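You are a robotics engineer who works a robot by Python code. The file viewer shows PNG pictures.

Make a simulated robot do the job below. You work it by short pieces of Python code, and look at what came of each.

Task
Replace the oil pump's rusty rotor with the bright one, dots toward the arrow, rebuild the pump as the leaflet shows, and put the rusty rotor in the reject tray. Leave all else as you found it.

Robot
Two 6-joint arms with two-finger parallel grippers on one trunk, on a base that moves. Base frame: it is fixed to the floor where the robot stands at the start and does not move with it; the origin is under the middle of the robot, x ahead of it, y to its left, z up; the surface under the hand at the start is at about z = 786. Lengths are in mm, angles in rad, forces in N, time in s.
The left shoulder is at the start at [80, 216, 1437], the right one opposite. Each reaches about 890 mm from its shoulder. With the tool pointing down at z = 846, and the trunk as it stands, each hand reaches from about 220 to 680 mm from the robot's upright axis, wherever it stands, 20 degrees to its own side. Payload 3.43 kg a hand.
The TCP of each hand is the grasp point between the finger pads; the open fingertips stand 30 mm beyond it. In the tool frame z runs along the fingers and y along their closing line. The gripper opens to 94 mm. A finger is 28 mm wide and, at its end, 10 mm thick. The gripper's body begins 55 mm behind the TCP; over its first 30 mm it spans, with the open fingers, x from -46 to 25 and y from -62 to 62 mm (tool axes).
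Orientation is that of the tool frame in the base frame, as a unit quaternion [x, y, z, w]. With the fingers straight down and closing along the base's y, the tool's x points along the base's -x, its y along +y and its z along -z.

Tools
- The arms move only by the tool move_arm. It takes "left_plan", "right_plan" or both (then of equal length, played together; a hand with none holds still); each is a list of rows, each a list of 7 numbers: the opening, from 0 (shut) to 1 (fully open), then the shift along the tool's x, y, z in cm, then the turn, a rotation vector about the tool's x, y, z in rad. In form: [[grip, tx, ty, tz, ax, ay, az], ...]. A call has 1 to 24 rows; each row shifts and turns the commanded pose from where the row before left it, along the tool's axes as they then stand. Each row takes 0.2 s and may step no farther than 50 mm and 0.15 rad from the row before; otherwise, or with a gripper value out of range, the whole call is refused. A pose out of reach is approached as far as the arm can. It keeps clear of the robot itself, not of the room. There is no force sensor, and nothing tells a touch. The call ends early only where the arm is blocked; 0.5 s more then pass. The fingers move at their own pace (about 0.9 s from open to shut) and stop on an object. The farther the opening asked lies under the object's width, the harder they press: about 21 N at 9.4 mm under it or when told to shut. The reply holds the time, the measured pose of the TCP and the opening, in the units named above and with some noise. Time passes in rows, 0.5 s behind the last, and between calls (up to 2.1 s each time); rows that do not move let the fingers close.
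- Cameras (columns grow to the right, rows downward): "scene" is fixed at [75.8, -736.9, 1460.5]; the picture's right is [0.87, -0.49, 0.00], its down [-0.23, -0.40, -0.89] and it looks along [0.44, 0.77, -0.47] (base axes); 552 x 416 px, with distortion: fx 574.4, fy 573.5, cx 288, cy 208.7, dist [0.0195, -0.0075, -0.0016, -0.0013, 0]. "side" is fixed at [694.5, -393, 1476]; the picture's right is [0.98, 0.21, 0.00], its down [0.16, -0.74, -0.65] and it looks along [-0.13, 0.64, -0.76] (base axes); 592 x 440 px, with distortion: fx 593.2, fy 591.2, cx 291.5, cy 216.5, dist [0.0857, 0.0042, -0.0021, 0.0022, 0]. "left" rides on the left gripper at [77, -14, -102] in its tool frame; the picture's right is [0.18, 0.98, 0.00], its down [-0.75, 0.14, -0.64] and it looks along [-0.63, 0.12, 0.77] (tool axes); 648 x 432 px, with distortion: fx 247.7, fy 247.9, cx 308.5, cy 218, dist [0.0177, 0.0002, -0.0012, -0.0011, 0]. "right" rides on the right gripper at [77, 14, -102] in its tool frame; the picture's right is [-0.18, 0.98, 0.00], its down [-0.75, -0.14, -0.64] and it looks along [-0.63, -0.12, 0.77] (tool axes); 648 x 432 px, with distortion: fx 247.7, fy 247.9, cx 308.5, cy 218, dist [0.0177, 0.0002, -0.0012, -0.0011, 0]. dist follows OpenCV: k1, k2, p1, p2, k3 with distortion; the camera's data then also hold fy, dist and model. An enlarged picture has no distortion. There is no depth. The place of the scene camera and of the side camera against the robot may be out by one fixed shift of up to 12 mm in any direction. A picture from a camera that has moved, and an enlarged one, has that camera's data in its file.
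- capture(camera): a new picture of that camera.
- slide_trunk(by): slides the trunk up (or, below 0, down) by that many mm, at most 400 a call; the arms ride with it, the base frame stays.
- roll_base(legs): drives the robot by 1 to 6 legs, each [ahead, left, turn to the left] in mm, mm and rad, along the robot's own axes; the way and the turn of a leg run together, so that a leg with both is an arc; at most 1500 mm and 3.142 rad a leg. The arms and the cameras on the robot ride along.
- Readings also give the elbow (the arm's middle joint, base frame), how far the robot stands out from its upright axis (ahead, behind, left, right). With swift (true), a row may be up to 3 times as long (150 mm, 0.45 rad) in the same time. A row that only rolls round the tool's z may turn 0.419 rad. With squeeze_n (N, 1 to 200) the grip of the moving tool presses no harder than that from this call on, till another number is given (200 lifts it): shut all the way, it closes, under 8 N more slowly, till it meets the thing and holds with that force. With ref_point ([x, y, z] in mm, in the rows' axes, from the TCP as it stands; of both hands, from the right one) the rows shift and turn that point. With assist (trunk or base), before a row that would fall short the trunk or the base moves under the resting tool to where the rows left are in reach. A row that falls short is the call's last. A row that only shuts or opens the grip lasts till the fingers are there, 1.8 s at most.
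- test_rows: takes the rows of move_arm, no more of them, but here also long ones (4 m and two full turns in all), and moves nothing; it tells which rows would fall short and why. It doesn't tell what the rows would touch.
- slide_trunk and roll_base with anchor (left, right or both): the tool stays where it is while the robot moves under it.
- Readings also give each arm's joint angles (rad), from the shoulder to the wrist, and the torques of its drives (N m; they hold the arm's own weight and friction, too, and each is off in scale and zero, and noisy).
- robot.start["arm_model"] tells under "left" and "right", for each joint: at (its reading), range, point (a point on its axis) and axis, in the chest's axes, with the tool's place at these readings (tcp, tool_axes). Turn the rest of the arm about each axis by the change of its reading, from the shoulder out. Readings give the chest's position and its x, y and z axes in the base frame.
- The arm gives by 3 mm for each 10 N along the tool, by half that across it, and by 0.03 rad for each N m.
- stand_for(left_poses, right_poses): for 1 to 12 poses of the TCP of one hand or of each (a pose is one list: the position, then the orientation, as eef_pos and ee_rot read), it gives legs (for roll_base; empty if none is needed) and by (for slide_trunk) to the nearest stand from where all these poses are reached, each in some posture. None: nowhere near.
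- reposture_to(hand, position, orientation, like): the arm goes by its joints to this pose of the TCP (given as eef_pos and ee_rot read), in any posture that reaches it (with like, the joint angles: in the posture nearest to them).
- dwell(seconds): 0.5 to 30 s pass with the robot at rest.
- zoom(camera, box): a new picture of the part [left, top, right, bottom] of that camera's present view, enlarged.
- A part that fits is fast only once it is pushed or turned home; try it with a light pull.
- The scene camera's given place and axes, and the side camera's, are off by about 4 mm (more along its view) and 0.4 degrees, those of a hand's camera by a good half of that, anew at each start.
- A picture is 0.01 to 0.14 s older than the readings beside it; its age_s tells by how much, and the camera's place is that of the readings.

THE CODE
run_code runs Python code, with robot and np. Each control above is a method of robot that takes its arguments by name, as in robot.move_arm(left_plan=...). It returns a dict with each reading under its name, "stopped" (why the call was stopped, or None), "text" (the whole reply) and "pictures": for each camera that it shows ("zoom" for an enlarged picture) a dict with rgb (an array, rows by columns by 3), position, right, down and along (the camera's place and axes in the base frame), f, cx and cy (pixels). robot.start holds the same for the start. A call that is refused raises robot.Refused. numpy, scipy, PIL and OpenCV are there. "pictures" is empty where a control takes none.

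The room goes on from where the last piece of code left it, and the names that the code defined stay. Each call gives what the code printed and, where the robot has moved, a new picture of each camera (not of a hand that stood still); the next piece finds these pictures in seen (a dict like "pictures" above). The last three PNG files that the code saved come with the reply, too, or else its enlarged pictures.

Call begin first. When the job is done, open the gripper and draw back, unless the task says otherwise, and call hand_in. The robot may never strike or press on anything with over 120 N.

Request:
begin()

```text
The code runs in /workdir/runs/start0.
clock: 0.0
left_eef_pos: [510.2, 383.6, 996.6]
left_ee_rot: [0.0, 1.0, 0.0, -0.001]
left_grip_width: 93.9
left_joint angles: [0.372, 0.34, 0.0, 1.644, 0.0, -1.984, -0.372]
left_joint torques: [0.09, 13.07, -0.29, 6.38, 0.09, 0.01, 0.01]
left_elbow: [224.6, 271.8, 1108.9]
right_eef_pos: [491.2, -129.6, 959.7]
right_ee_rot: [0.0, 1.0, 0.0, 0.0]
right_grip_width: 94.1
right_joint angles: [-0.206, 0.204, 0.0, 1.726, 0.0, -1.929, 0.206]
right_joint torques: [0.75, 11.65, 0.04, 6.15, 0.11, -0.16, -0.18]
right_elbow: [184.2, -194.4, 1087.3]
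trunk travel left (down, up): [-768.0, 72.0]
robot x, y, heading: [0.0, -1.4, 0.002]
stands out: [561.0, 332.0, 445.0, 304.0]
chest position: [0.4, -0.2, 1436.9]
chest axes: [[1.0, 0.0, -0.0002], [0.0, 1.0, -0.0001], [0.0002, 0.0001, 1.0]]
at 0 s; pictures: scene, right, left, side
```

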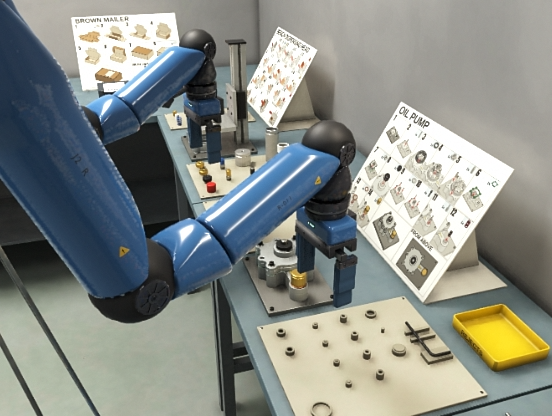

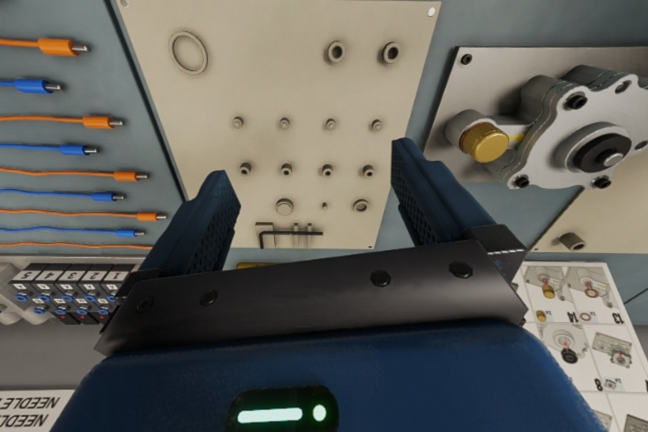

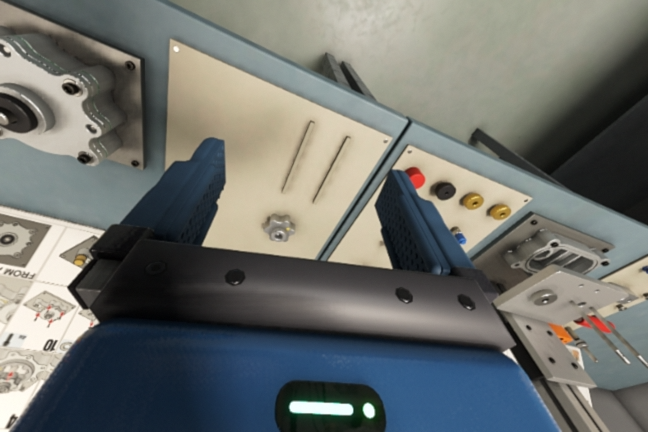

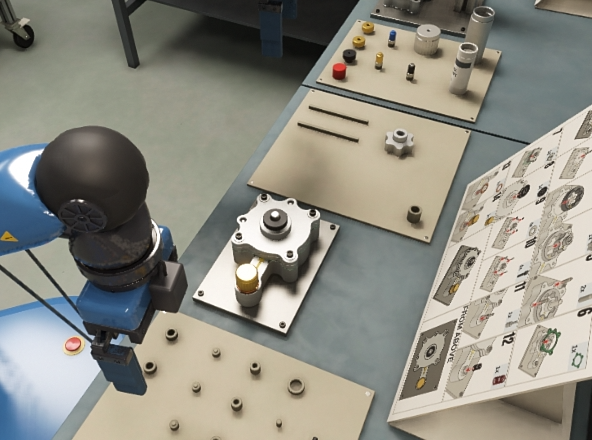

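```python
print(robot.start.keys())
print(robot.start['arm_model'])
for k,v in robot.start['pictures'].items():
    print(k,{a:b for a,b in v.items() if a!='rgb'})
r=robot.zoom(camera='scene',box=[340,90,520,310])
print(r['text'])
r=robot.zoom(camera='side',box=[190,180,350,340])
r=robot.zoom(camera='side',box=[380,110,592,430])
```

```text
dict_keys(['stopped', 'text', 'clock', 'left_eef_pos', 'left_ee_rot', 'left_grip_width', 'left_joint angles', 'left_joint torques', 'left_elbow', 'right_eef_pos', 'right_ee_rot', 'right_grip_width', 'right_joint angles', 'right_joint torques', 'right_elbow', 'trunk travel left (down, up)', 'robot x, y, heading', 'stands out', 'chest position', 'chest axes', 'pictures', 'arm_model'])
{'left': {'at': [0.37193, 0.34034, 0.0, 1.6448, 0.0, -1.98531, -0.37193], 'range': [[-1.8675, 1.8675], [-1.15192, 2.16421], [0.0, 0.0], [0.03491, 2.56563], [-2.86234, 2.86234], [-2.00713, 2.00713], [-3.00197, 3.00197]], 'point': [[79.7, 215.6, 102.1], [79.7, 215.6, 0.2], [113.5, 228.8, -102.2], [225.0, 272.2, -329.0], [325.5, 311.4, -322.0], [509.6, 383.3, -235.0], [509.6, 383.3, -305.0]], 'axis': [[-0.0002, -0.0001, 1.0], [0.3634, -0.9316, 0.0], [0.0, 0.0, 0.0], [0.3634, -0.9316, 0.0], [-0.8527, -0.3327, -0.4028], [0.3634, -0.9316, 0.0], [-0.0001, -0.0001, 1.0]], 'slides': [False, False, False, False, False, False, False], 'tcp': [509.7, 383.3, -440.0], 'tool_axes': [[-1.0, -0.0001, -0.0001], [-0.0001, 1.0, 0.0001], [0.0001, 0.0001, -1.0]]}, 'right': {'at': [-0.20525, 0.20333, 0.0, 1.72596, 0.0, -1.92929, 0.20525], 'range': [[-1.8675, 1.8675], [-1.15192, 2.16421], [0.0, 0.0], [0.03491, 2.56563], [-2.86234, 2.86234], [-2.00713, 2.00713], [-3.00197, 3.00197]], 'point': [[79.7, -215.7, 102.1], [79.7, -215.7, 0.2], [101.2, -211.2, -106.3], [186.9, -193.4, -347.3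], [292.8, -171.3, -346.2], [490.7, -130.1, -270.4], [490.7, -130.1, -340.4]], 'axis': [[0.0002, 0.0001, -1.0], [0.2038, -0.979, 0.0], [0.0, 0.0, 0.0], [0.2038, -0.979, 0.0], [0.9167, 0.1908, 0.3511], [0.2038, -0.979, 0.0001], [0.0002, 0.0, -1.0]], 'slides': [False, False, False, False, False, False, False], 'tcp': [490.8, -130.1, -475.4], 'tool_axes': [[-1.0, 0.0, -0.0002], [0.0, 1.0, 0.0], [0.0002, 0.0, -1.0]]}}
scene {'position': array([  75.8, -736.9, 1460.5]), 'right': array([ 0.8699, -0.4933,  0.    ]), 'down': array([-0.2294, -0.4045, -0.8853]), 'along': array([ 0.4367,  0.7701, -0.4651]), 'f': 574.4, 'cx': 288.0, 'cy': 208.7, 'fy': 573.5, 'dist': array([ 0.0195, -0.0075, -0.0016, -0.0013,  0.    ]), 'model': 'radial', 'age_s': 0.03}
right {'position': array([ 414.6, -116.2, 1063.1]), 'right': array([1.835e-01, 9.830e-01, 7.000e-04]), 'down': array([ 0.7536, -0.1411,  0.642 ]), 'along': array([ 0.6312, -0.1173, -0.7668]), 'f': 247.7, 'cx': 308.5, 'cy': 218.0, 'fy': 247.9, 'dist': array([ 0.0177,  0.0002, -0.0012, -0.0011,  0.    ]), 'model': 'radial', 'age_s': 0.047}
left {'position': array([ 433.8,  369.7, 1097.2]), 'right': array([-1.829e-01,  9.832e-01, -7.000e-04]), 'down': array([0.7542, 0.1407, 0.6415]), 'along': array([ 0.6307,  0.1167, -0.7672]), 'f': 247.7, 'cx': 308.5, 'cy': 218.0, 'fy': 247.9, 'dist': array([ 0.0177,  0.0002, -0.0012, -0.0011,  0.    ]), 'model': 'radial', 'age_s': 0.048}
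side {'position': array([ 694.5, -393. , 1476. ]), 'right': array([0.9784, 0.2066, 0.    ]), 'down': array([ 0.1571, -0.7441, -0.6493]), 'along': array([-0.1341,  0.6353, -0.7605]), 'f': 593.2, 'cx': 291.5, 'cy': 216.5, 'fy': 591.2, 'dist': array([ 0.0857,  0.0042, -0.0021,  0.0022,  0.    ]), 'model': 'radial', 'age_s': 0.052}
1.89 times; it has an f, cx and cy of its own
at 0 s; pictures: 002_zoom.png, 003_zoom.png, 004_zoom.png
```

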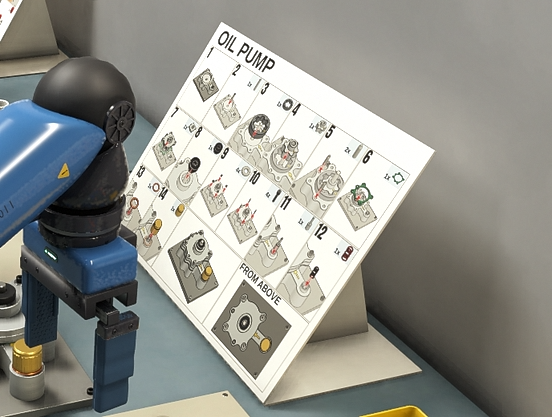

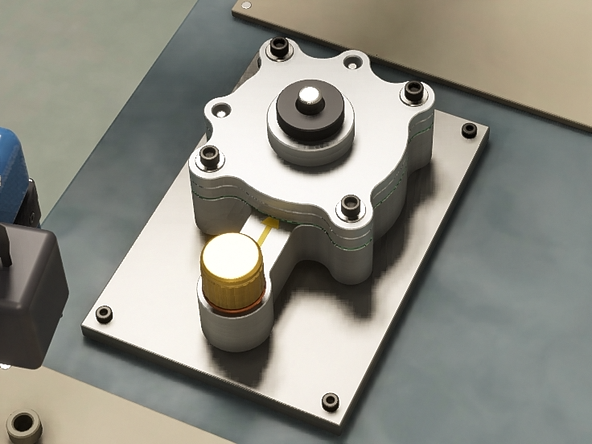

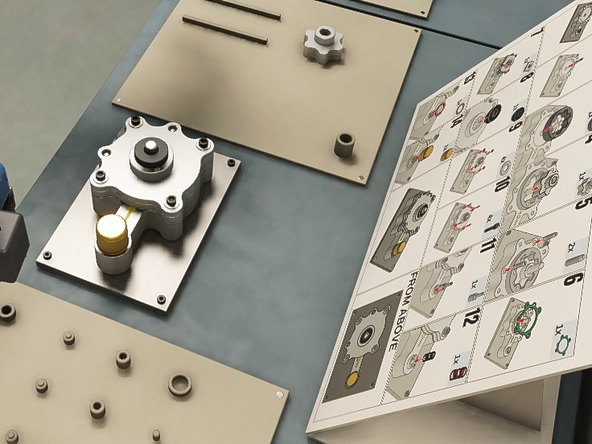

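```python
from PIL import Image
import cv2
def save(img,name):
    Image.fromarray(np.asarray(img).astype(np.uint8)).save(name)
def Z(cam,box,name=None,up=1):
    r=robot.zoom(camera=cam,box=box)
    p=r['pictures']['zoom']
    if name:
        im=p['rgb']
        if up!=1: im=cv2.resize(im,None,fx=up,fy=up,interpolation=cv2.INTER_CUBIC)
        save(im,name)
    return p
Z('scene',[375,100,465,190],'a.png',2)
Z('scene',[425,130,515,220],'b.png',2)
Z('scene',[345,160,435,250],'c.png',2)
```

```text
at 0 s; pictures: a.png, b.png, c.png
```

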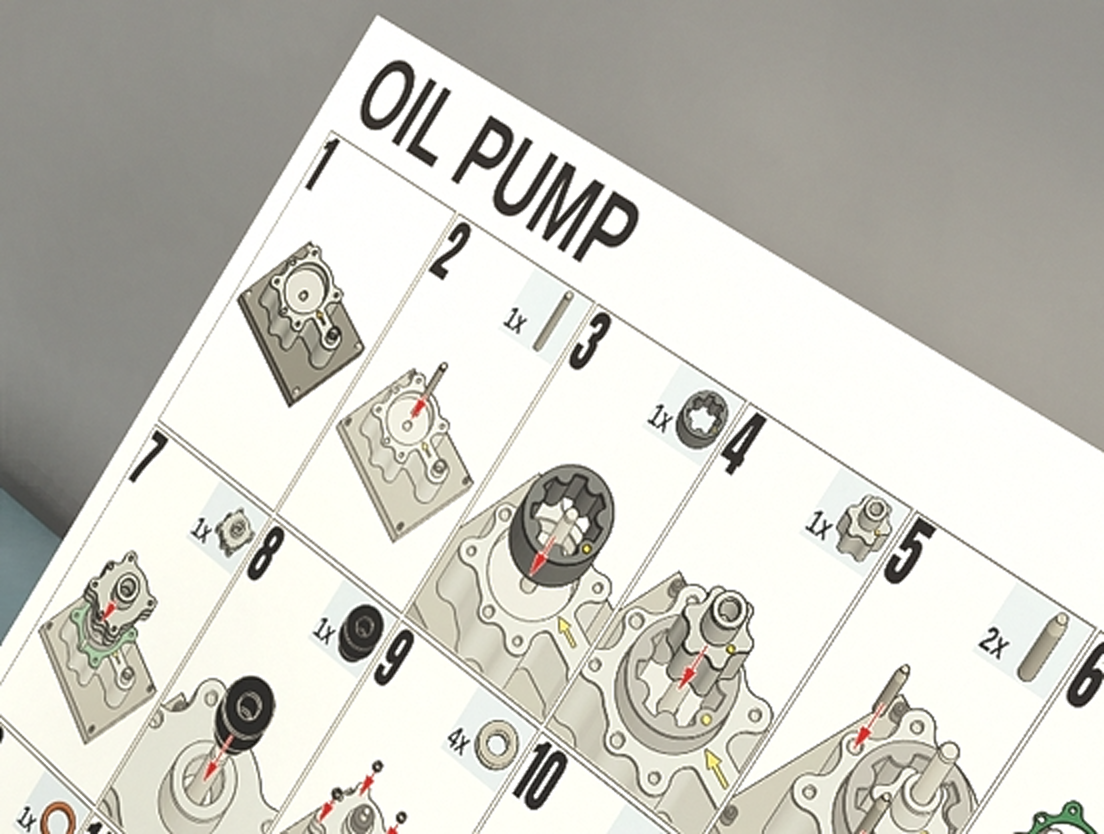

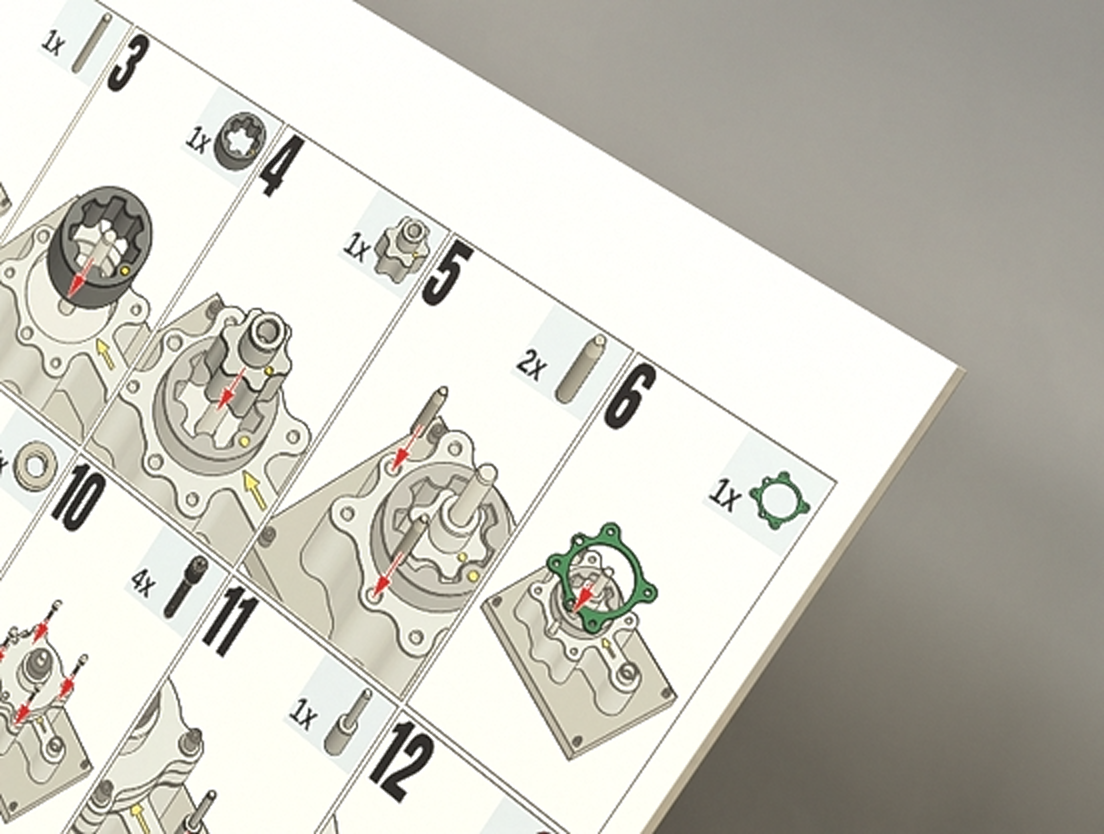

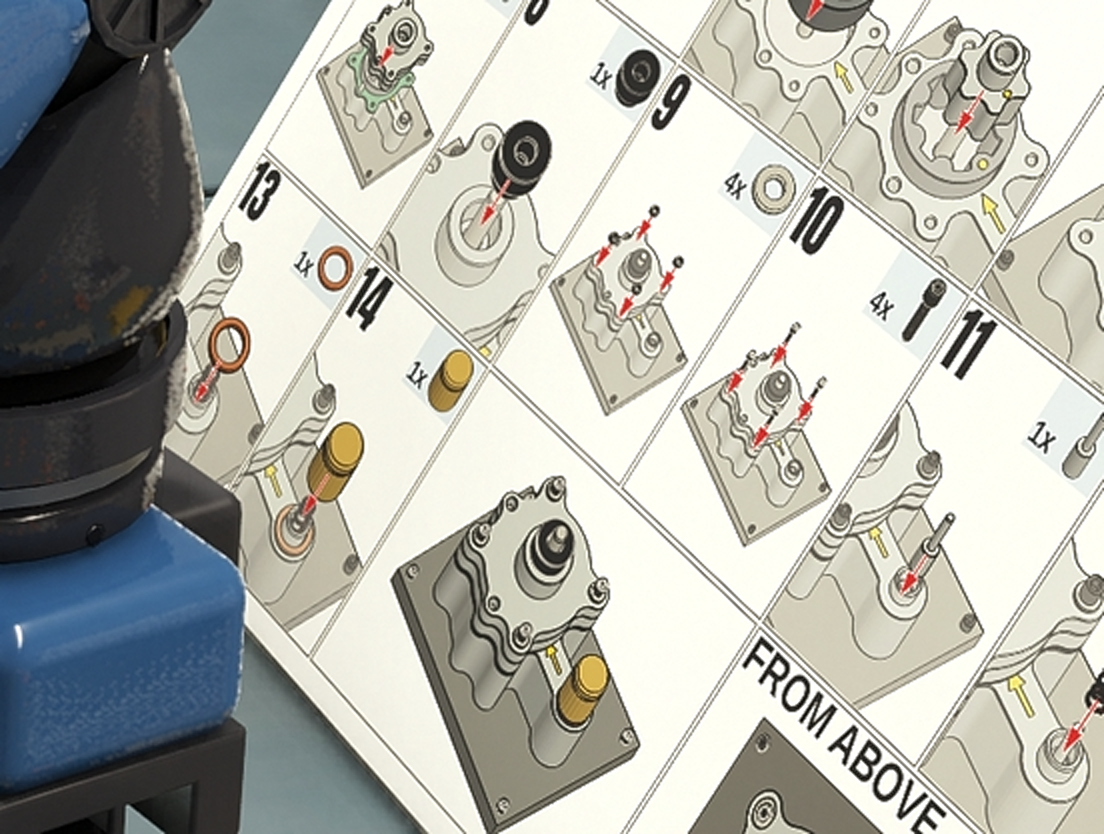

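```python
Z('scene',[385,195,485,295],'a.png',2)
Z('scene',[250,285,490,416],'b.png',2)
Z('side',[280,85,450,250],'c.png',2)
```

```text
at 0 s; pictures: a.png, b.png, c.png
```

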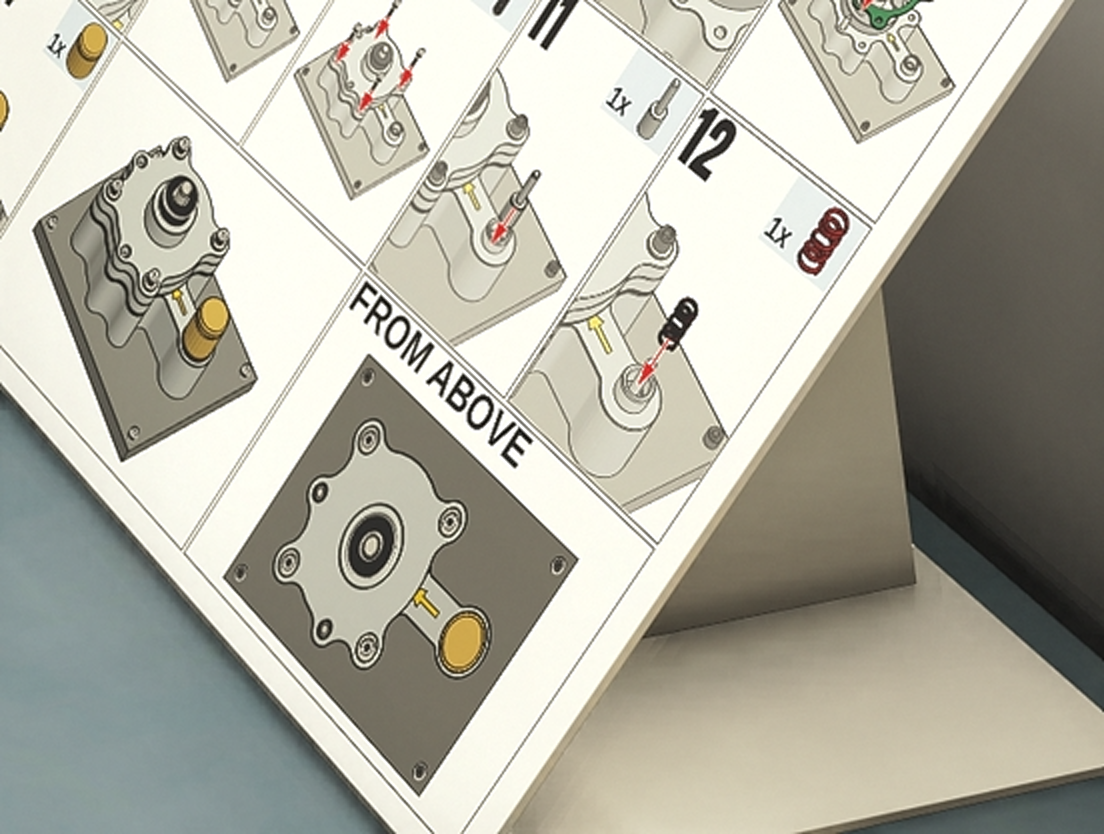

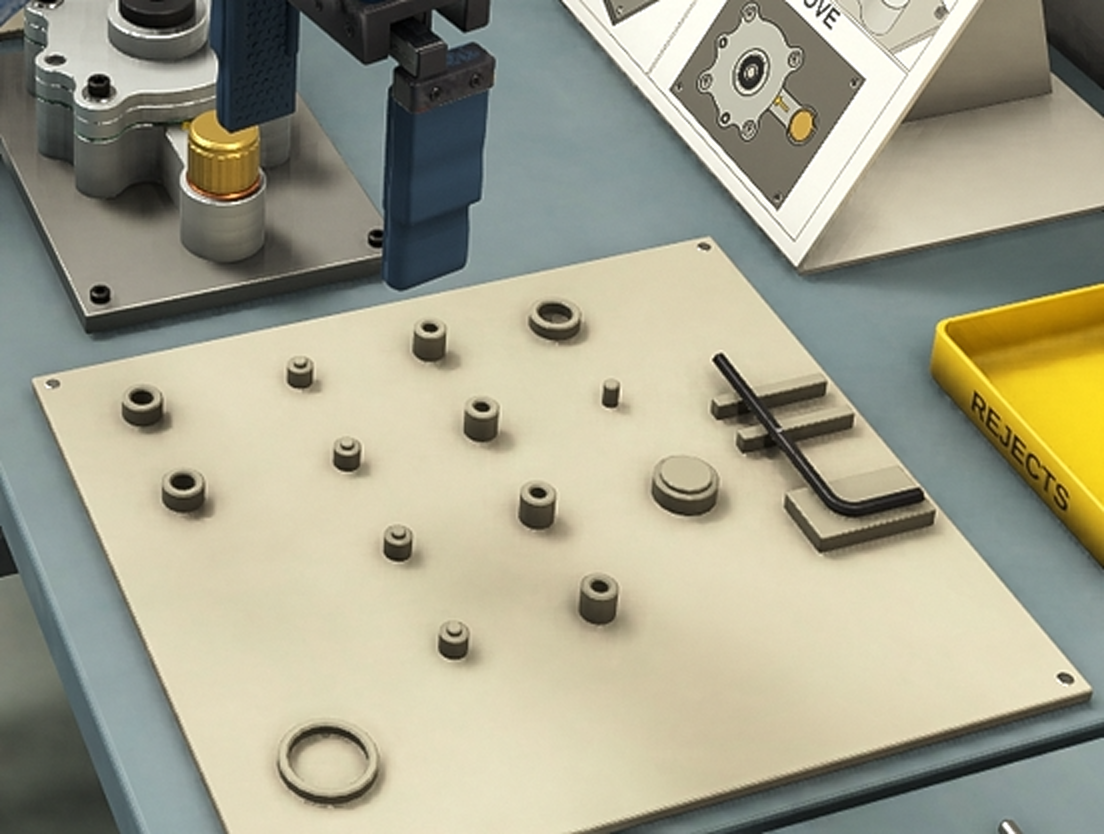

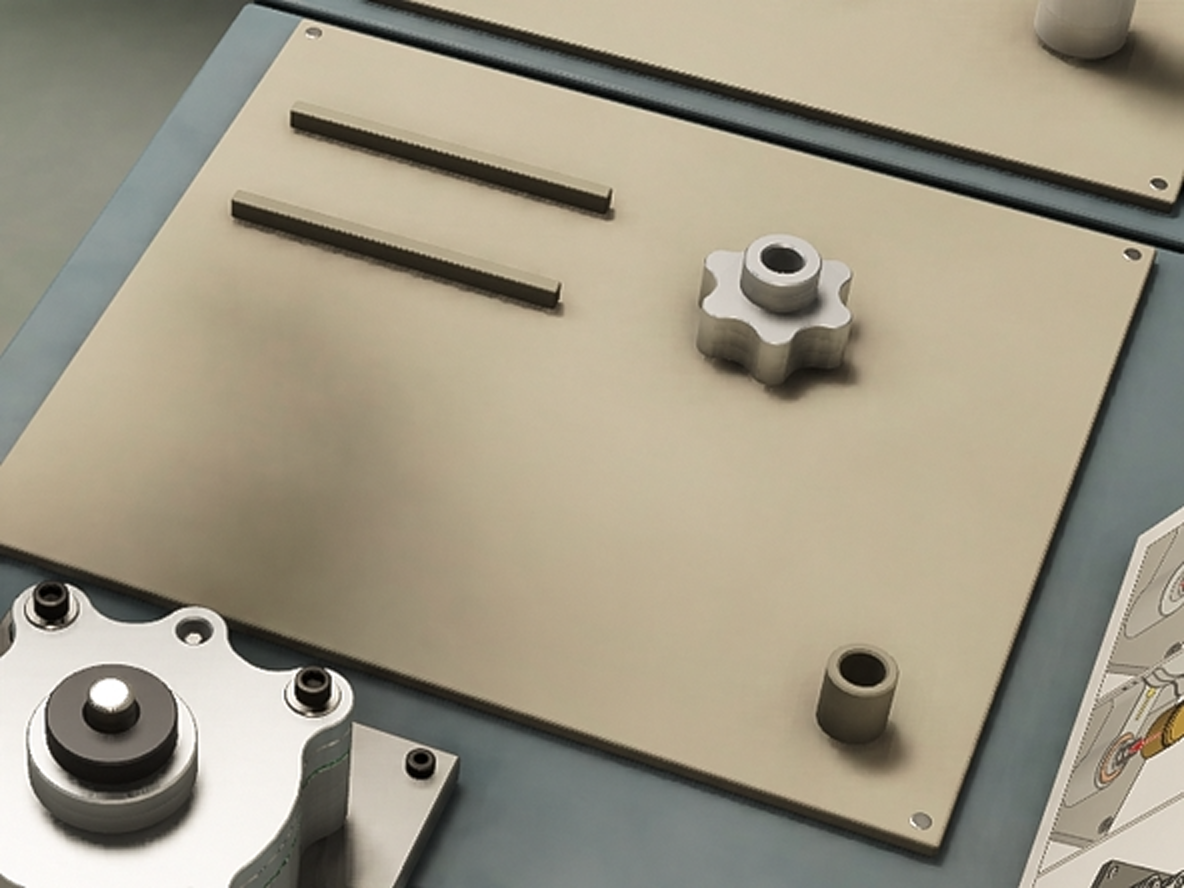

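```python
import time
from scipy.spatial.transform import Rotation as Rot
np.set_printoptions(precision=3,suppress=True,linewidth=160)
def ray(p,u,v):
    fx=p['f']; fy=p.get('fy',fx)
    if 'dist' in p and p['dist'] is not None:
        K=np.array([[fx,0,p['cx']],[0,fy,p['cy']],[0,0,1.]])
        x,y=cv2.undistortPoints(np.array([[[u,v]]],float),K,np.array(p['dist'],float))[0,0]
    else:
        x=(u-p['cx'])/fx; y=(v-p['cy'])/fy
    d=np.array(p['right'])*x+np.array(p['down'])*y+np.array(p['along'])
    return np.array(p['position'],float),d/np.linalg.norm(d)
def onz(p,u,v,z):
    o,d=ray(p,u,v); return o+d*(z-o[2])/d[2]
def proj(p,X):
    X=np.atleast_2d(np.array(X,float))-p['position']
    c=np.stack([X@p['right'],X@p['down'],X@p['along']],1)
    x=c[:,0]/c[:,2]; y=c[:,1]/c[:,2]
    if 'dist' in p and p['dist'] is not None:
        k1,k2,p1,p2,k3=p['dist']; r2=x*x+y*y
        s=1+k1*r2+k2*r2**2+k3*r2**3
        x,y=x*s+2*p1*x*y+p2*(r2+2*x*x), y*s+p1*(r2+2*y*y)+2*p2*x*y
    return np.stack([x*p['f']+p['cx'],y*p.get('fy',p['f'])+p['cy']],1)
def tri(obs):
    A=np.zeros((3,3));b=np.zeros(3);rs=[]
    for p,u,v in obs:
        o,d=ray(p,u,v); M=np.eye(3)-np.outer(d,d); A+=M; b+=M@o; rs.append((o,M))
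    X=np.linalg.solve(A,b)
    return X,[float(np.linalg.norm(M@(X-o))) for o,M in rs]
S=robot.start['pictures']
for n,(u,v) in dict(shaft=(275,215),cap=(247,272),rotor=(399,133),c1=(193,298),c2=(285,333),c3=(339,226)).items():
    print(n,[onz(S['side'],u,v,z) for z in (786,800,850)])
for n,(u,v) in dict(key=(420,340),tray=(505,335),ring=(321,409)).items():
    print(n,[onz(S['scene'],u,v,z) for z in (786,800)])
r=robot.capture(camera='right'); print(r['text']); print(r.keys())
p=Z('right',[400,20,648,220],'a.png',2); print({k:v for k,v in p.items() if k!='rgb'},p['rgb'].shape)
```

```text
shaft [array([547.457, 181.147, 786.   ]), array([550.441, 169.497, 800.   ]), array([561.096, 127.893, 850.   ])]
cap [array([532.597,  68.961, 786.   ]), array([535.882,  59.587, 800.   ]), array([547.614,  26.112, 850.   ])]
rotor [array([715.136, 407.81 , 786.   ]), array([714.717, 391.562, 800.   ]), array([713.222, 333.532, 850.   ])]
c1 [array([471.535,  11.897, 786.   ]), array([476.059,   3.682, 800.   ]), array([492.216, -25.659, 850.   ])]
c2 [array([605.951, -14.907, 786.   ]), array([607.747, -22.578, 800.   ]), array([614.164, -49.976, 850.   ])]
c3 [array([646.785, 179.695, 786.   ]), array([647.753, 168.075, 800.   ]), array([651.21 , 126.575, 850.   ])]
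key [array([ 665.729, -167.119,  786.   ]), array([ 653.485, -178.946,  800.   ])]
tray [array([ 805.976, -231.126,  786.   ]), array([ 790.82 , -241.624,  800.   ])]
ring [array([ 430.135, -213.696,  786.   ]), array([ 422.781, -224.555,  800.   ])]
taken
dict_keys(['stopped', 'text', 'taken', 'pictures'])
{'position': array([ 414.6, -116.2, 1063.1]), 'right': array([0.183, 0.983, 0.001]), 'down': array([ 0.754, -0.141,  0.642]), 'along': array([ 0.631, -0.117, -0.767]), 'f': 548.0, 'cx': -84.4, 'cy': 430.7, 'age_s': 0.047} (436, 648, 3)
at 0 s; pictures: a.png
```

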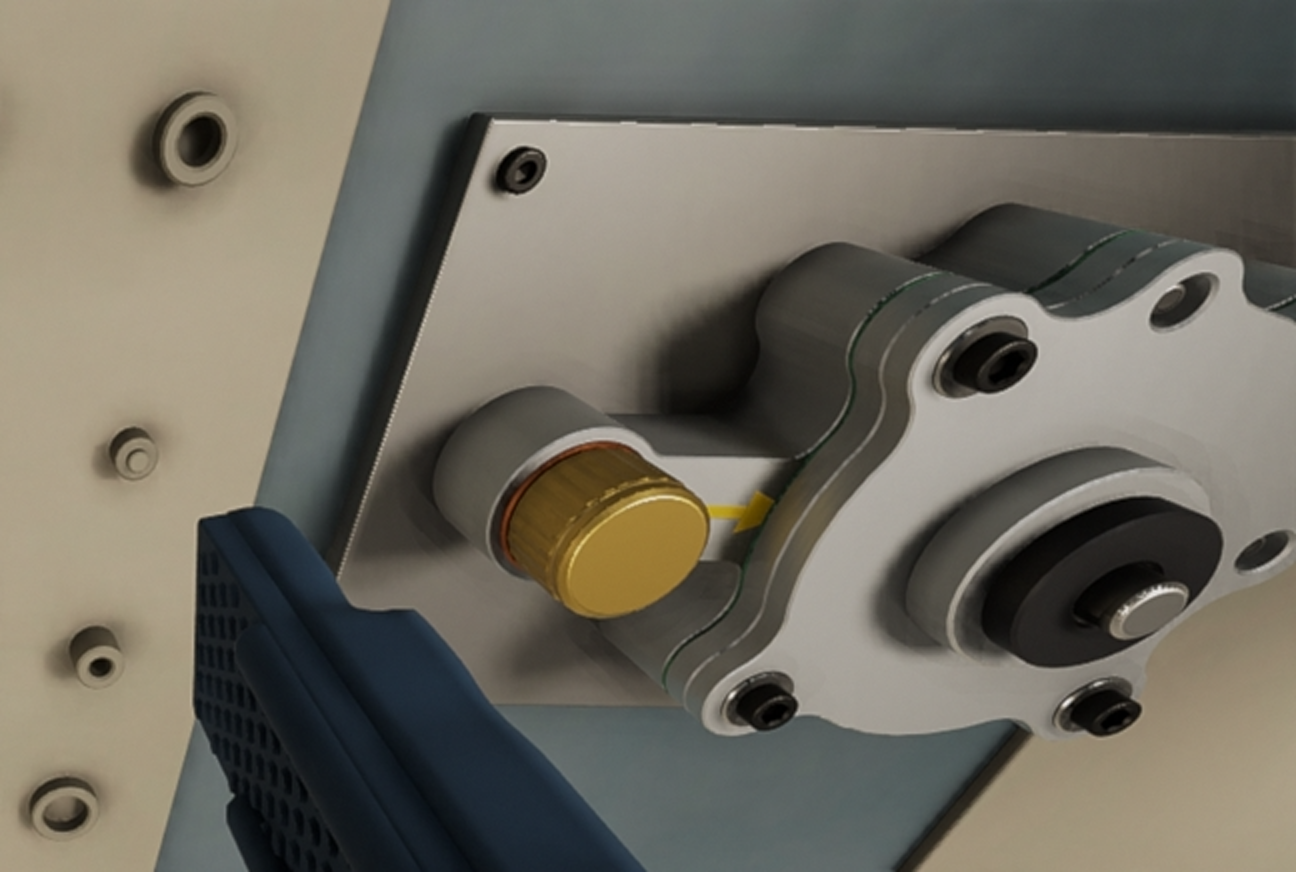

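```python
t0=time.time()
L=[]
for i in range(12):
    r=robot.dwell(seconds=0.5); L.append(r)
print(time.time()-t0, r['text'])
for k in ['right_eef_pos','right_ee_rot','right_grip_width','right_joint angles','right_joint torques','left_eef_pos','chest position','robot x, y, heading']:
    a=np.array([x[k] for x in L]); print(k,np.round(a.mean(0),4).tolist(),np.round(a.std(0),4).tolist())
print(repr(r['right_eef_pos']),repr(r['right_ee_rot']),repr(r['right_joint angles']))
```

```text
3.7316417694091797 clock: 6.1
left_eef_pos: [510.2, 383.6, 996.6]
left_ee_rot: [0.0, 1.0, 0.0, -0.001]
left_grip_width: 93.9
left_joint angles: [0.372, 0.34, 0.0, 1.644, 0.0, -1.984, -0.372]
left_joint torques: [0.17, 13.04, -0.16, 6.43, 0.09, 0.02, 0.0]
left_elbow: [224.6, 271.8, 1108.9]
right_eef_pos: [491.2, -129.6, 959.7]
right_ee_rot: [0.0, 1.0, 0.0, 0.0]
right_grip_width: 94.1
right_joint angles: [-0.206, 0.204, 0.0, 1.726, 0.0, -1.929, 0.206]
right_joint torques: [0.72, 11.62, 0.06, 6.06, 0.11, -0.16, -0.16]
right_elbow: [184.2, -194.4, 1087.3]
trunk travel left (down, up): [-768.0, 72.0]
robot x, y, heading: [0.0, -1.4, 0.002]
stands out: [561.0, 332.0, 445.0, 304.0]
chest position: [0.4, -0.2, 1436.9]
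chest axes: [[1.0, 0.0, -0.0002], [0.0, 1.0, -0.0001], [0.0002, 0.0001, 1.0]]
right_eef_pos [491.1917, -129.6, 959.6917] [0.0276, 0.0, 0.0276]
right_ee_rot [0.0, 1.0, 0.0, 0.0] [0.0, 0.0, 0.0, 0.0]
right_grip_width 94.1 0.0
right_joint angles [-0.206, 0.2037, 0.0, 1.726, 0.0, -1.929, 0.206] [0.0, 0.0007, 0.0, 0.0, 0.0, 0.0, 0.0]
right_joint torques [0.7833, 11.6967, 0.0267, 6.1225, 0.1183, -0.1633, -0.1608] [0.0298, 0.0682, 0.0556, 0.0409, 0.0114, 0.0075, 0.0076]
left_eef_pos [510.2, 383.6, 996.5917] [0.0, 0.0, 0.0276]
chest position [0.4, -0.2, 1436.9] [0.0, 0.0, 0.0]
robot x, y, heading [0.0, -1.4, 0.002] [0.0, 0.0, 0.0]
[491.2, -129.6, 959.7] [0.0, 1.0, 0.0, 0.0] [-0.206, 0.204, 0.0, 1.726, 0.0, -1.929, 0.206]
at 6 s; pictures: scene, side
```

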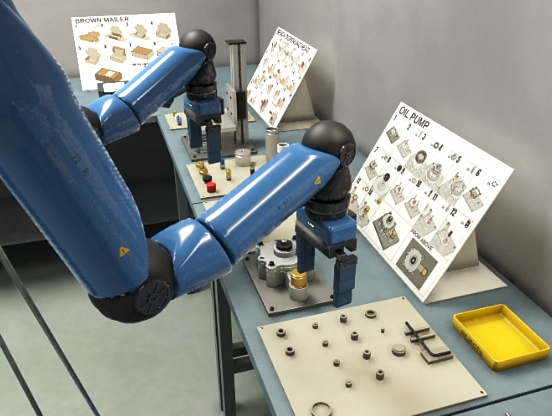

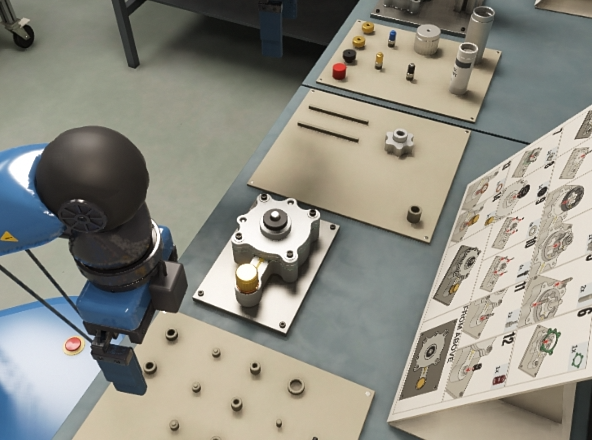

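```python
R0=Rot.from_matrix(np.diag([-1.,1,-1]))
def RY(yaw,tx=0,ty=0):
    # yaw about base z, then tilts about tool x,y
    return Rot.from_rotvec([0,0,yaw])*R0*Rot.from_rotvec([tx,ty,0])
last={'r':r}
def meas(h,r=None):
    r=r or last['r']
    return np.array(r[h+'_eef_pos'],float),Rot.from_quat(r[h+'_ee_rot'])
C={h:list(meas(h)) for h in ('left','right')}
C['left'][1]=R0; C['right'][1]=R0
G={'left':1.0,'right':1.0}
def yaw_of(R):
    x=-R.apply([1,0,0]); return np.arctan2(x[1],x[0])
def rows_between(p0,R_0,p1,R_1,g,step=30,astep=0.12,rv=None,n=None):
    if rv is None: rv=(R_0.inv()*R_1).as_rotvec()
    rv=np.array(rv,float)
    if n is None: n=int(max(1,np.ceil(np.linalg.norm(p1-p0)/step-1e-9),np.ceil(np.linalg.norm(rv)/astep-1e-9)))
    rows=[];R=R_0
    for i in range(n):
        d=R.inv().apply((p1-p0)/n)/10
        rows.append([float(g),*map(float,d),*map(float,rv/n)])
        R=R*Rot.from_rotvec(rv/n)
    return rows
def integ(p,R,rows):
    for w in rows:
        p=p+R.apply(np.array(w[1:4])*10); R=R*Rot.from_rotvec(w[4:7])
    return p,R
class Stop(Exception): pass
def send(h,rows,**kw):
    for i in range(0,len(rows),24):
        ch=rows[i:i+24]
        r=robot.move_arm(**{h+'_plan':ch},**kw); last['r']=r
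        C[h]=list(integ(*C[h],ch)); G[h]=ch[-1][0]
        if r['stopped']:
            print('STOPPED',r['stopped']); print(r['text']); raise Stop(r['stopped'])
    return r
def err(h):
    p,R=meas(h); return p-C[h][0],(R*C[h][1].inv()).as_rotvec()
def show(h):
    r=last['r']; p,R=meas(h); e,a=err(h)
    print(h,'p',p,'yaw %.3f'%yaw_of(R),'e',e,'a',a,'w',r[h+'_grip_width'],'q',r[h+'_joint angles'],'tq',r[h+'_joint torques'])
def go(h,p=None,R=None,g=None,step=30,astep=0.12,rv=None,v=False,**kw):
    p=C[h][0] if p is None else np.array(p,float); R=C[h][1] if R is None else R
    g=G[h] if g is None else g
    r=send(h,rows_between(*C[h],p,R,g,step,astep,rv),**kw)
    if v: show(h)
    return r
r=go('right',[500,-50,960],RY(0.1),v=True)
print(r['text'],r.keys())
r=go('right',v=True)
r=go('right',[520,60,960],RY(0.0),v=True)
r=go('right',v=True)
```

```text
right p [500.4 -51.4 959.1] yaw 0.102 e [ 0.4 -1.4 -0.9] a [ 0.002 -0.002  0.002] w 94.1 q [-0.375, 0.288, 0.0, 1.604, 0.0, -1.89, 0.274] tq [1.24, 13.0, 0.07, 6.4, 0.21, -0.15, -0.18]
clock: 7.3
left_eef_pos: [510.4, 383.4, 996.4]
left_ee_rot: [0.0, 1.0, 0.0, -0.001]
left_grip_width: 93.9
left_joint angles: [0.372, 0.34, 0.0, 1.642, 0.0, -1.984, -0.372]
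left_joint torques: [0.28, 13.09, -0.31, 6.39, 0.13, 0.01, 0.03]
left_elbow: [225.4, 273.5, 1108.4]
right_eef_pos: [500.4, -51.4, 959.1]
right_ee_rot: [-0.051, 0.999, 0.001, 0.001]
right_grip_width: 94.1
right_joint angles: [-0.375, 0.288, 0.0, 1.604, 0.0, -1.89, 0.274]
right_joint torques: [1.24, 13.0, 0.07, 6.4, 0.21, -0.15, -0.18]
right_elbow: [210.6, -167.6, 1101.4]
right joints allow a turn about the tool's z of: [2.618, -3.142]
trunk travel left (down, up): [-768.0, 72.0]
robot x, y, heading: [0.0, -1.4, 0.002]
stands out: [561.0, 332.0, 445.0, 307.0]
chest position: [0.3, -0.6, 1436.9]
chest axes: [[1.0, 0.0, -0.0001], [0.0, 1.0, 0.0002], [0.0001, -0.0002, 1.0]] dict_keys(['stopped', 'text', 'clock', 'left_eef_pos', 'left_ee_rot', 'left_grip_width', 'left_joint angles', 'left_joint torques', 'left_elbow', 'right_eef_pos', 'right_ee_rot', 'right_grip_width', 'right_joint angles', 'right_joint torques', 'right_elbow', "right joints allow a turn about the tool's z of", 'trunk travel left (down, up)', 'robot x, y, heading', 'stands out', 'chest position', 'chest axes', 'pictures'])
right p [500.6 -51.2 959.1] yaw 0.102 e [ 0.6 -1.2 -0.9] a [ 0.002 -0.002  0.002] w 94.1 q [-0.374, 0.286, 0.0, 1.606, 0.002, -1.89, 0.272] tq [0.96, 12.62, 0.03, 6.36, 0.14, -0.14, -0.16]
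right p [518.9  60.3 959.6] yaw 0.002 e [-1.1  0.3 -0.4] a [-0.002 -0.     0.002] w 94.1 q [-0.56, 0.478, 0.0, 1.311, -0.002, -1.787, 0.557] tq [0.66, 16.64, 0.03, 6.07, 0.05, -0.04, -0.1]
right p [519.   59.5 959.7] yaw 0.002 e [-1.  -0.5 -0.3] a [-0.002 -0.     0.002] w 94.1 q [-0.56, 0.48, 0.0, 1.309, -0.003, -1.787, 0.559] tq [0.89, 15.68, -0.03, 6.47, 0.15, -0.15, -0.21]
at 9 s; pictures: scene, right, side
```

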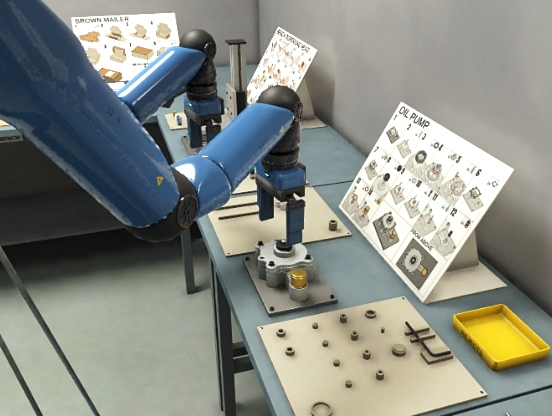

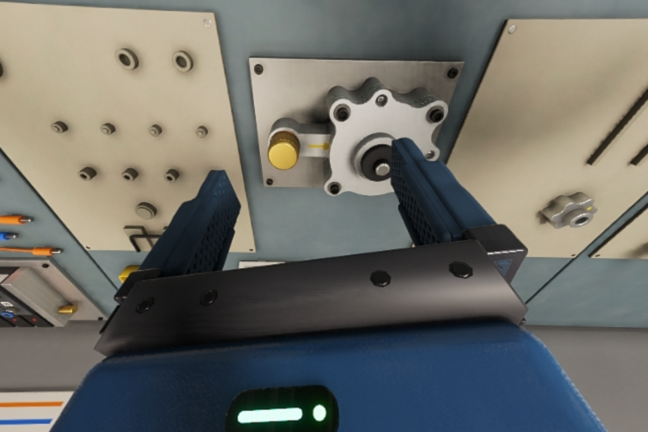

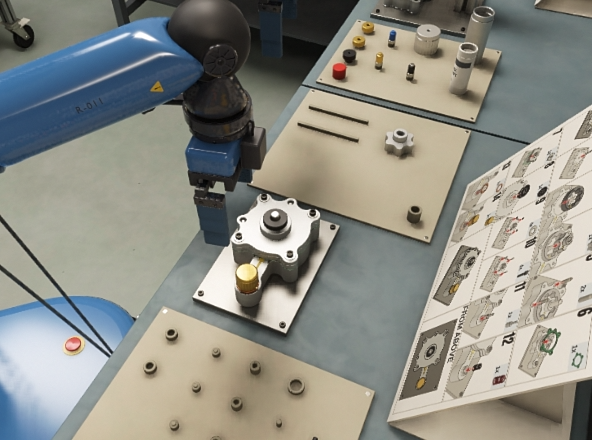

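```python
p=Z('right',[315,70,465,200],'a.png',2); print({k:v for k,v in p.items() if k!='rgb'},p['rgb'].shape)
Z('scene',[240,150,340,300],'b.png',2)
Z('side',[170,130,280,260],'c.png',2)
for i in range(5):
    last['r']=robot.dwell(seconds=1); show('right')
```

```text
{'position': array([ 442.7,   72.7, 1061.8]), 'right': array([ 0.183,  0.983, -0.002]), 'down': array([ 0.753, -0.139,  0.644]), 'along': array([ 0.632, -0.12 , -0.765]), 'f': 838.6, 'cx': 49.5, 'cy': 496.3, 'age_s': 0.048} (436, 648, 3)
right p [519.   59.7 959.5] yaw 0.002 e [-1.  -0.3 -0.5] a [-0.002 -0.     0.002] w 94.1 q [-0.56, 0.478, 0.0, 1.311, -0.002, -1.787, 0.559] tq [0.7, 16.11, 0.09, 6.22, 0.12, -0.15, -0.16]
right p [519.   59.7 959.6] yaw 0.002 e [-1.  -0.3 -0.4] a [-0.002 -0.     0.002] w 94.1 q [-0.56, 0.478, 0.0, 1.311, -0.002, -1.787, 0.559] tq [0.81, 16.12, -0.01, 6.25, 0.11, -0.16, -0.16]
right p [519.   59.7 959.6] yaw 0.002 e [-1.  -0.3 -0.4] a [-0.002 -0.     0.002] w 94.1 q [-0.56, 0.478, 0.0, 1.311, -0.002, -1.787, 0.559] tq [0.76, 16.13, -0.04, 6.28, 0.12, -0.15, -0.18]
right p [519.   59.7 959.6] yaw 0.002 e [-1.  -0.3 -0.4] a [-0.002 -0.     0.002] w 94.1 q [-0.56, 0.478, 0.0, 1.311, -0.002, -1.787, 0.559] tq [0.73, 16.14, -0.02, 6.31, 0.12, -0.15, -0.18]
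right p [519.   59.7 959.6] yaw 0.002 e [-1.  -0.3 -0.4] a [-0.002 -0.     0.002] w 94.1 q [-0.56, 0.478, 0.0, 1.311, -0.002, -1.787, 0.559] tq [0.77, 16.25, -0.09, 6.18, 0.12, -0.16, -0.15]
at 14 s; pictures: scene, side, a.png, b.png, c.png
```

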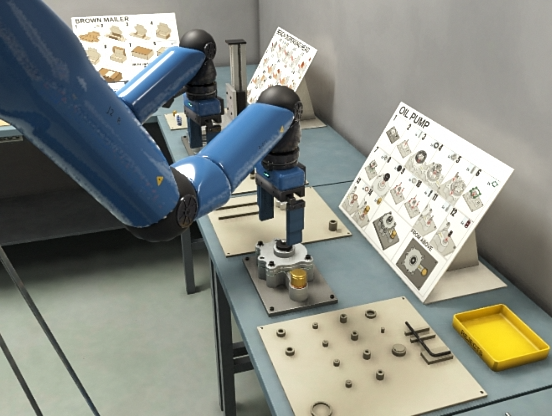

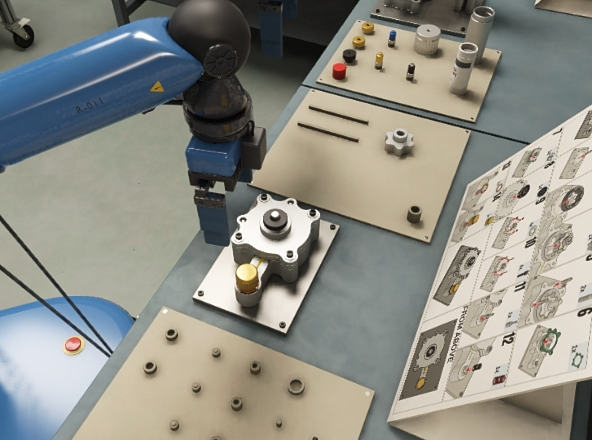

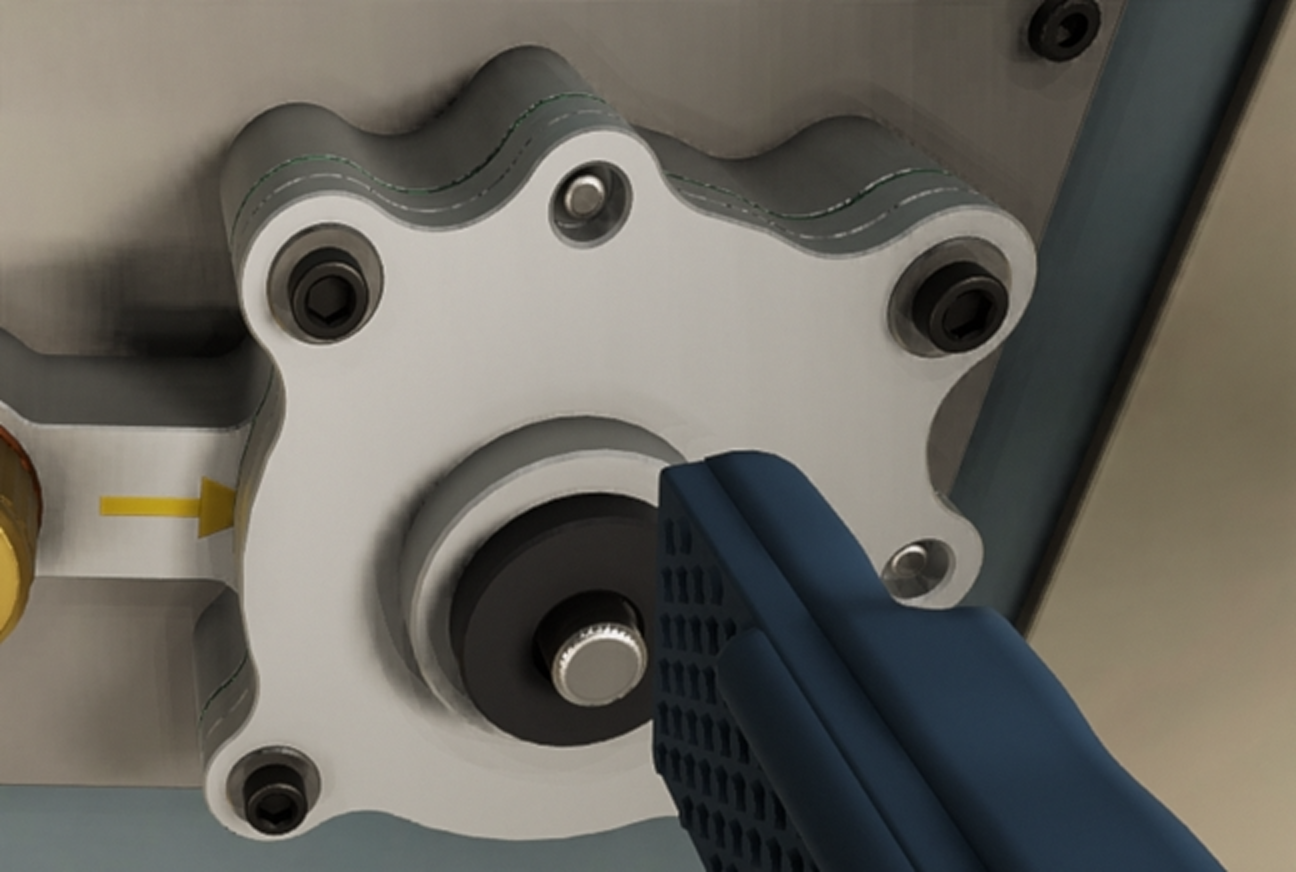

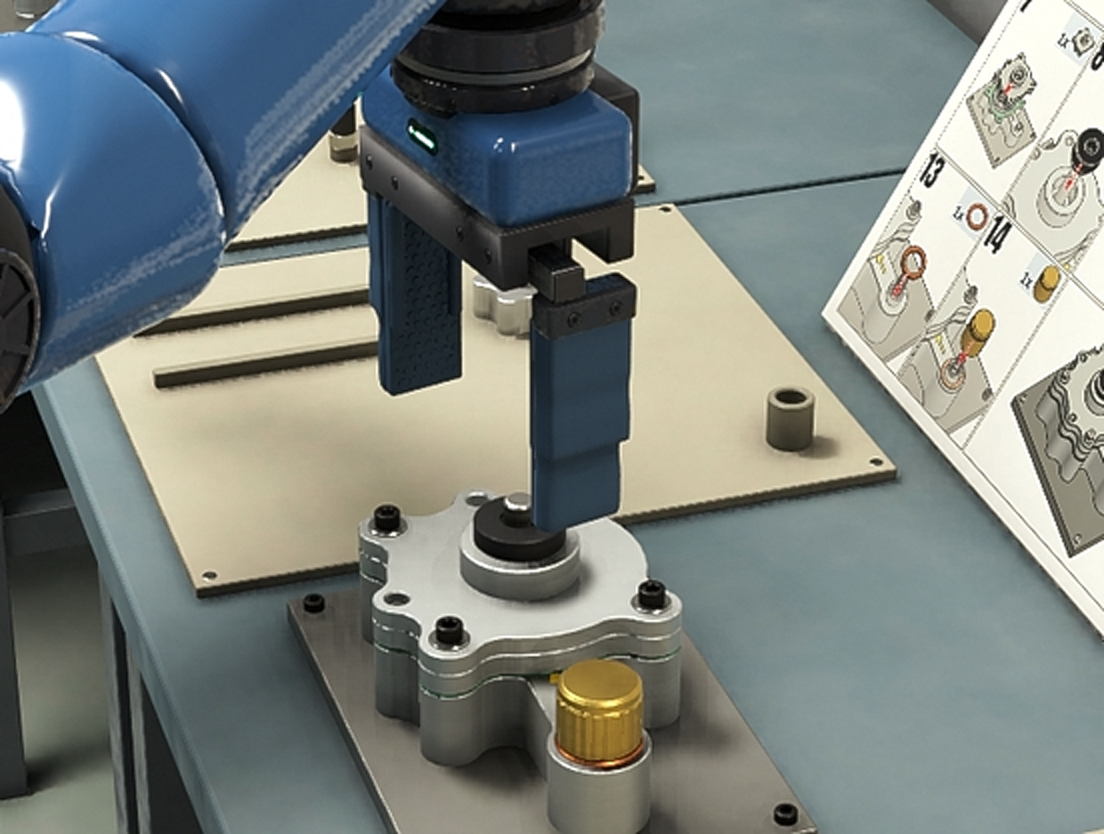

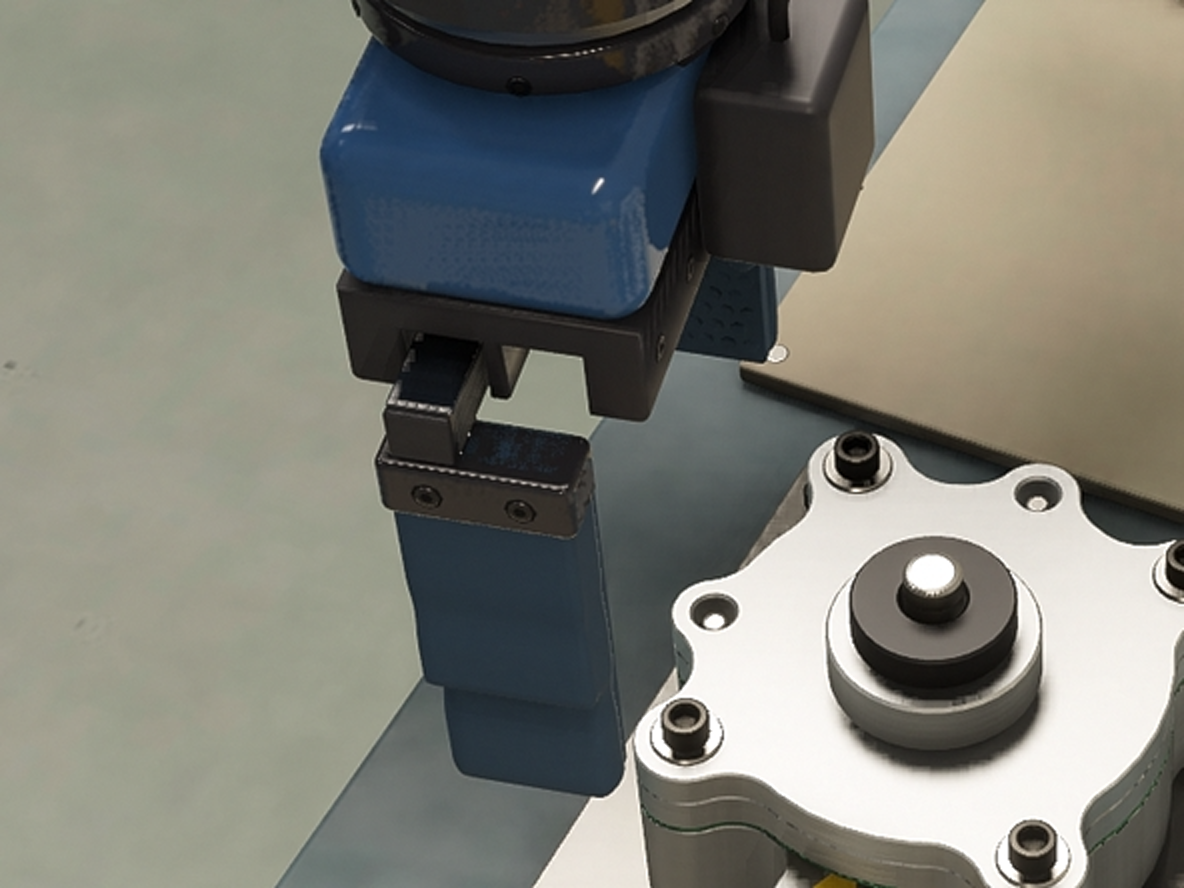

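```python
sc=seen['scene']; sd=seen['side']
for uv in [(140,345),(303,85),(215,228)]:
    print('edge',onz(sd,*uv,783))
for uv in [(135,320),(74,345),(60,295),(90,390)]:
    print('base',[onz(sd,*uv,z) for z in (200,300,400)])
print('leg L',[onz(S['left'],330,55,z) for z in (0,)], [onz(S['left'],475,130,z) for z in (0,)])
print('leg scene',onz(sc,192,292,0), [onz(sc,225,400,z) for z in (400,500,600,700)])
a=Z('scene',[0,150,330,416]); b=Z('side',[0,220,260,440])
save(a['rgb'],'a.png');save(b['rgb'],'b.png')
```

```text
edge [426.434 -68.178 783.   ]
edge [525.903 509.994 783.   ]
edge [464.004 139.589 783.   ]
base [array([163.715, 266.576, 200.   ]), array([205.313, 214.885, 300.   ]), array([246.91 , 163.194, 400.   ])]
base [array([ 49.621, 174.736, 200.   ]), array([100.16 , 130.242, 300.   ]), array([150.699,  85.749, 400.   ])]
base [array([-46.214, 297.394, 200.   ]), array([ 11.836, 243.288, 300.   ]), array([ 69.886, 189.182, 400.   ])]
base [array([134.052,  78.36 , 200.   ]), array([177.974,  41.42 , 300.   ]), array([221.896,   4.479, 400.   ])]
leg L [array([548.441, 471.67 ,   0.   ])] [array([ 703.56 , 1168.284,    0.   ])]
leg scene [ 711.014 1215.812    0.   ] [array([445.683, 224.69 , 400.   ]), array([410.805, 134.017, 500.   ]), array([375.926,  43.343, 600.   ]), array([341.048, -47.33 , 700.   ])]
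at 14 s; pictures: a.png, b.png
```

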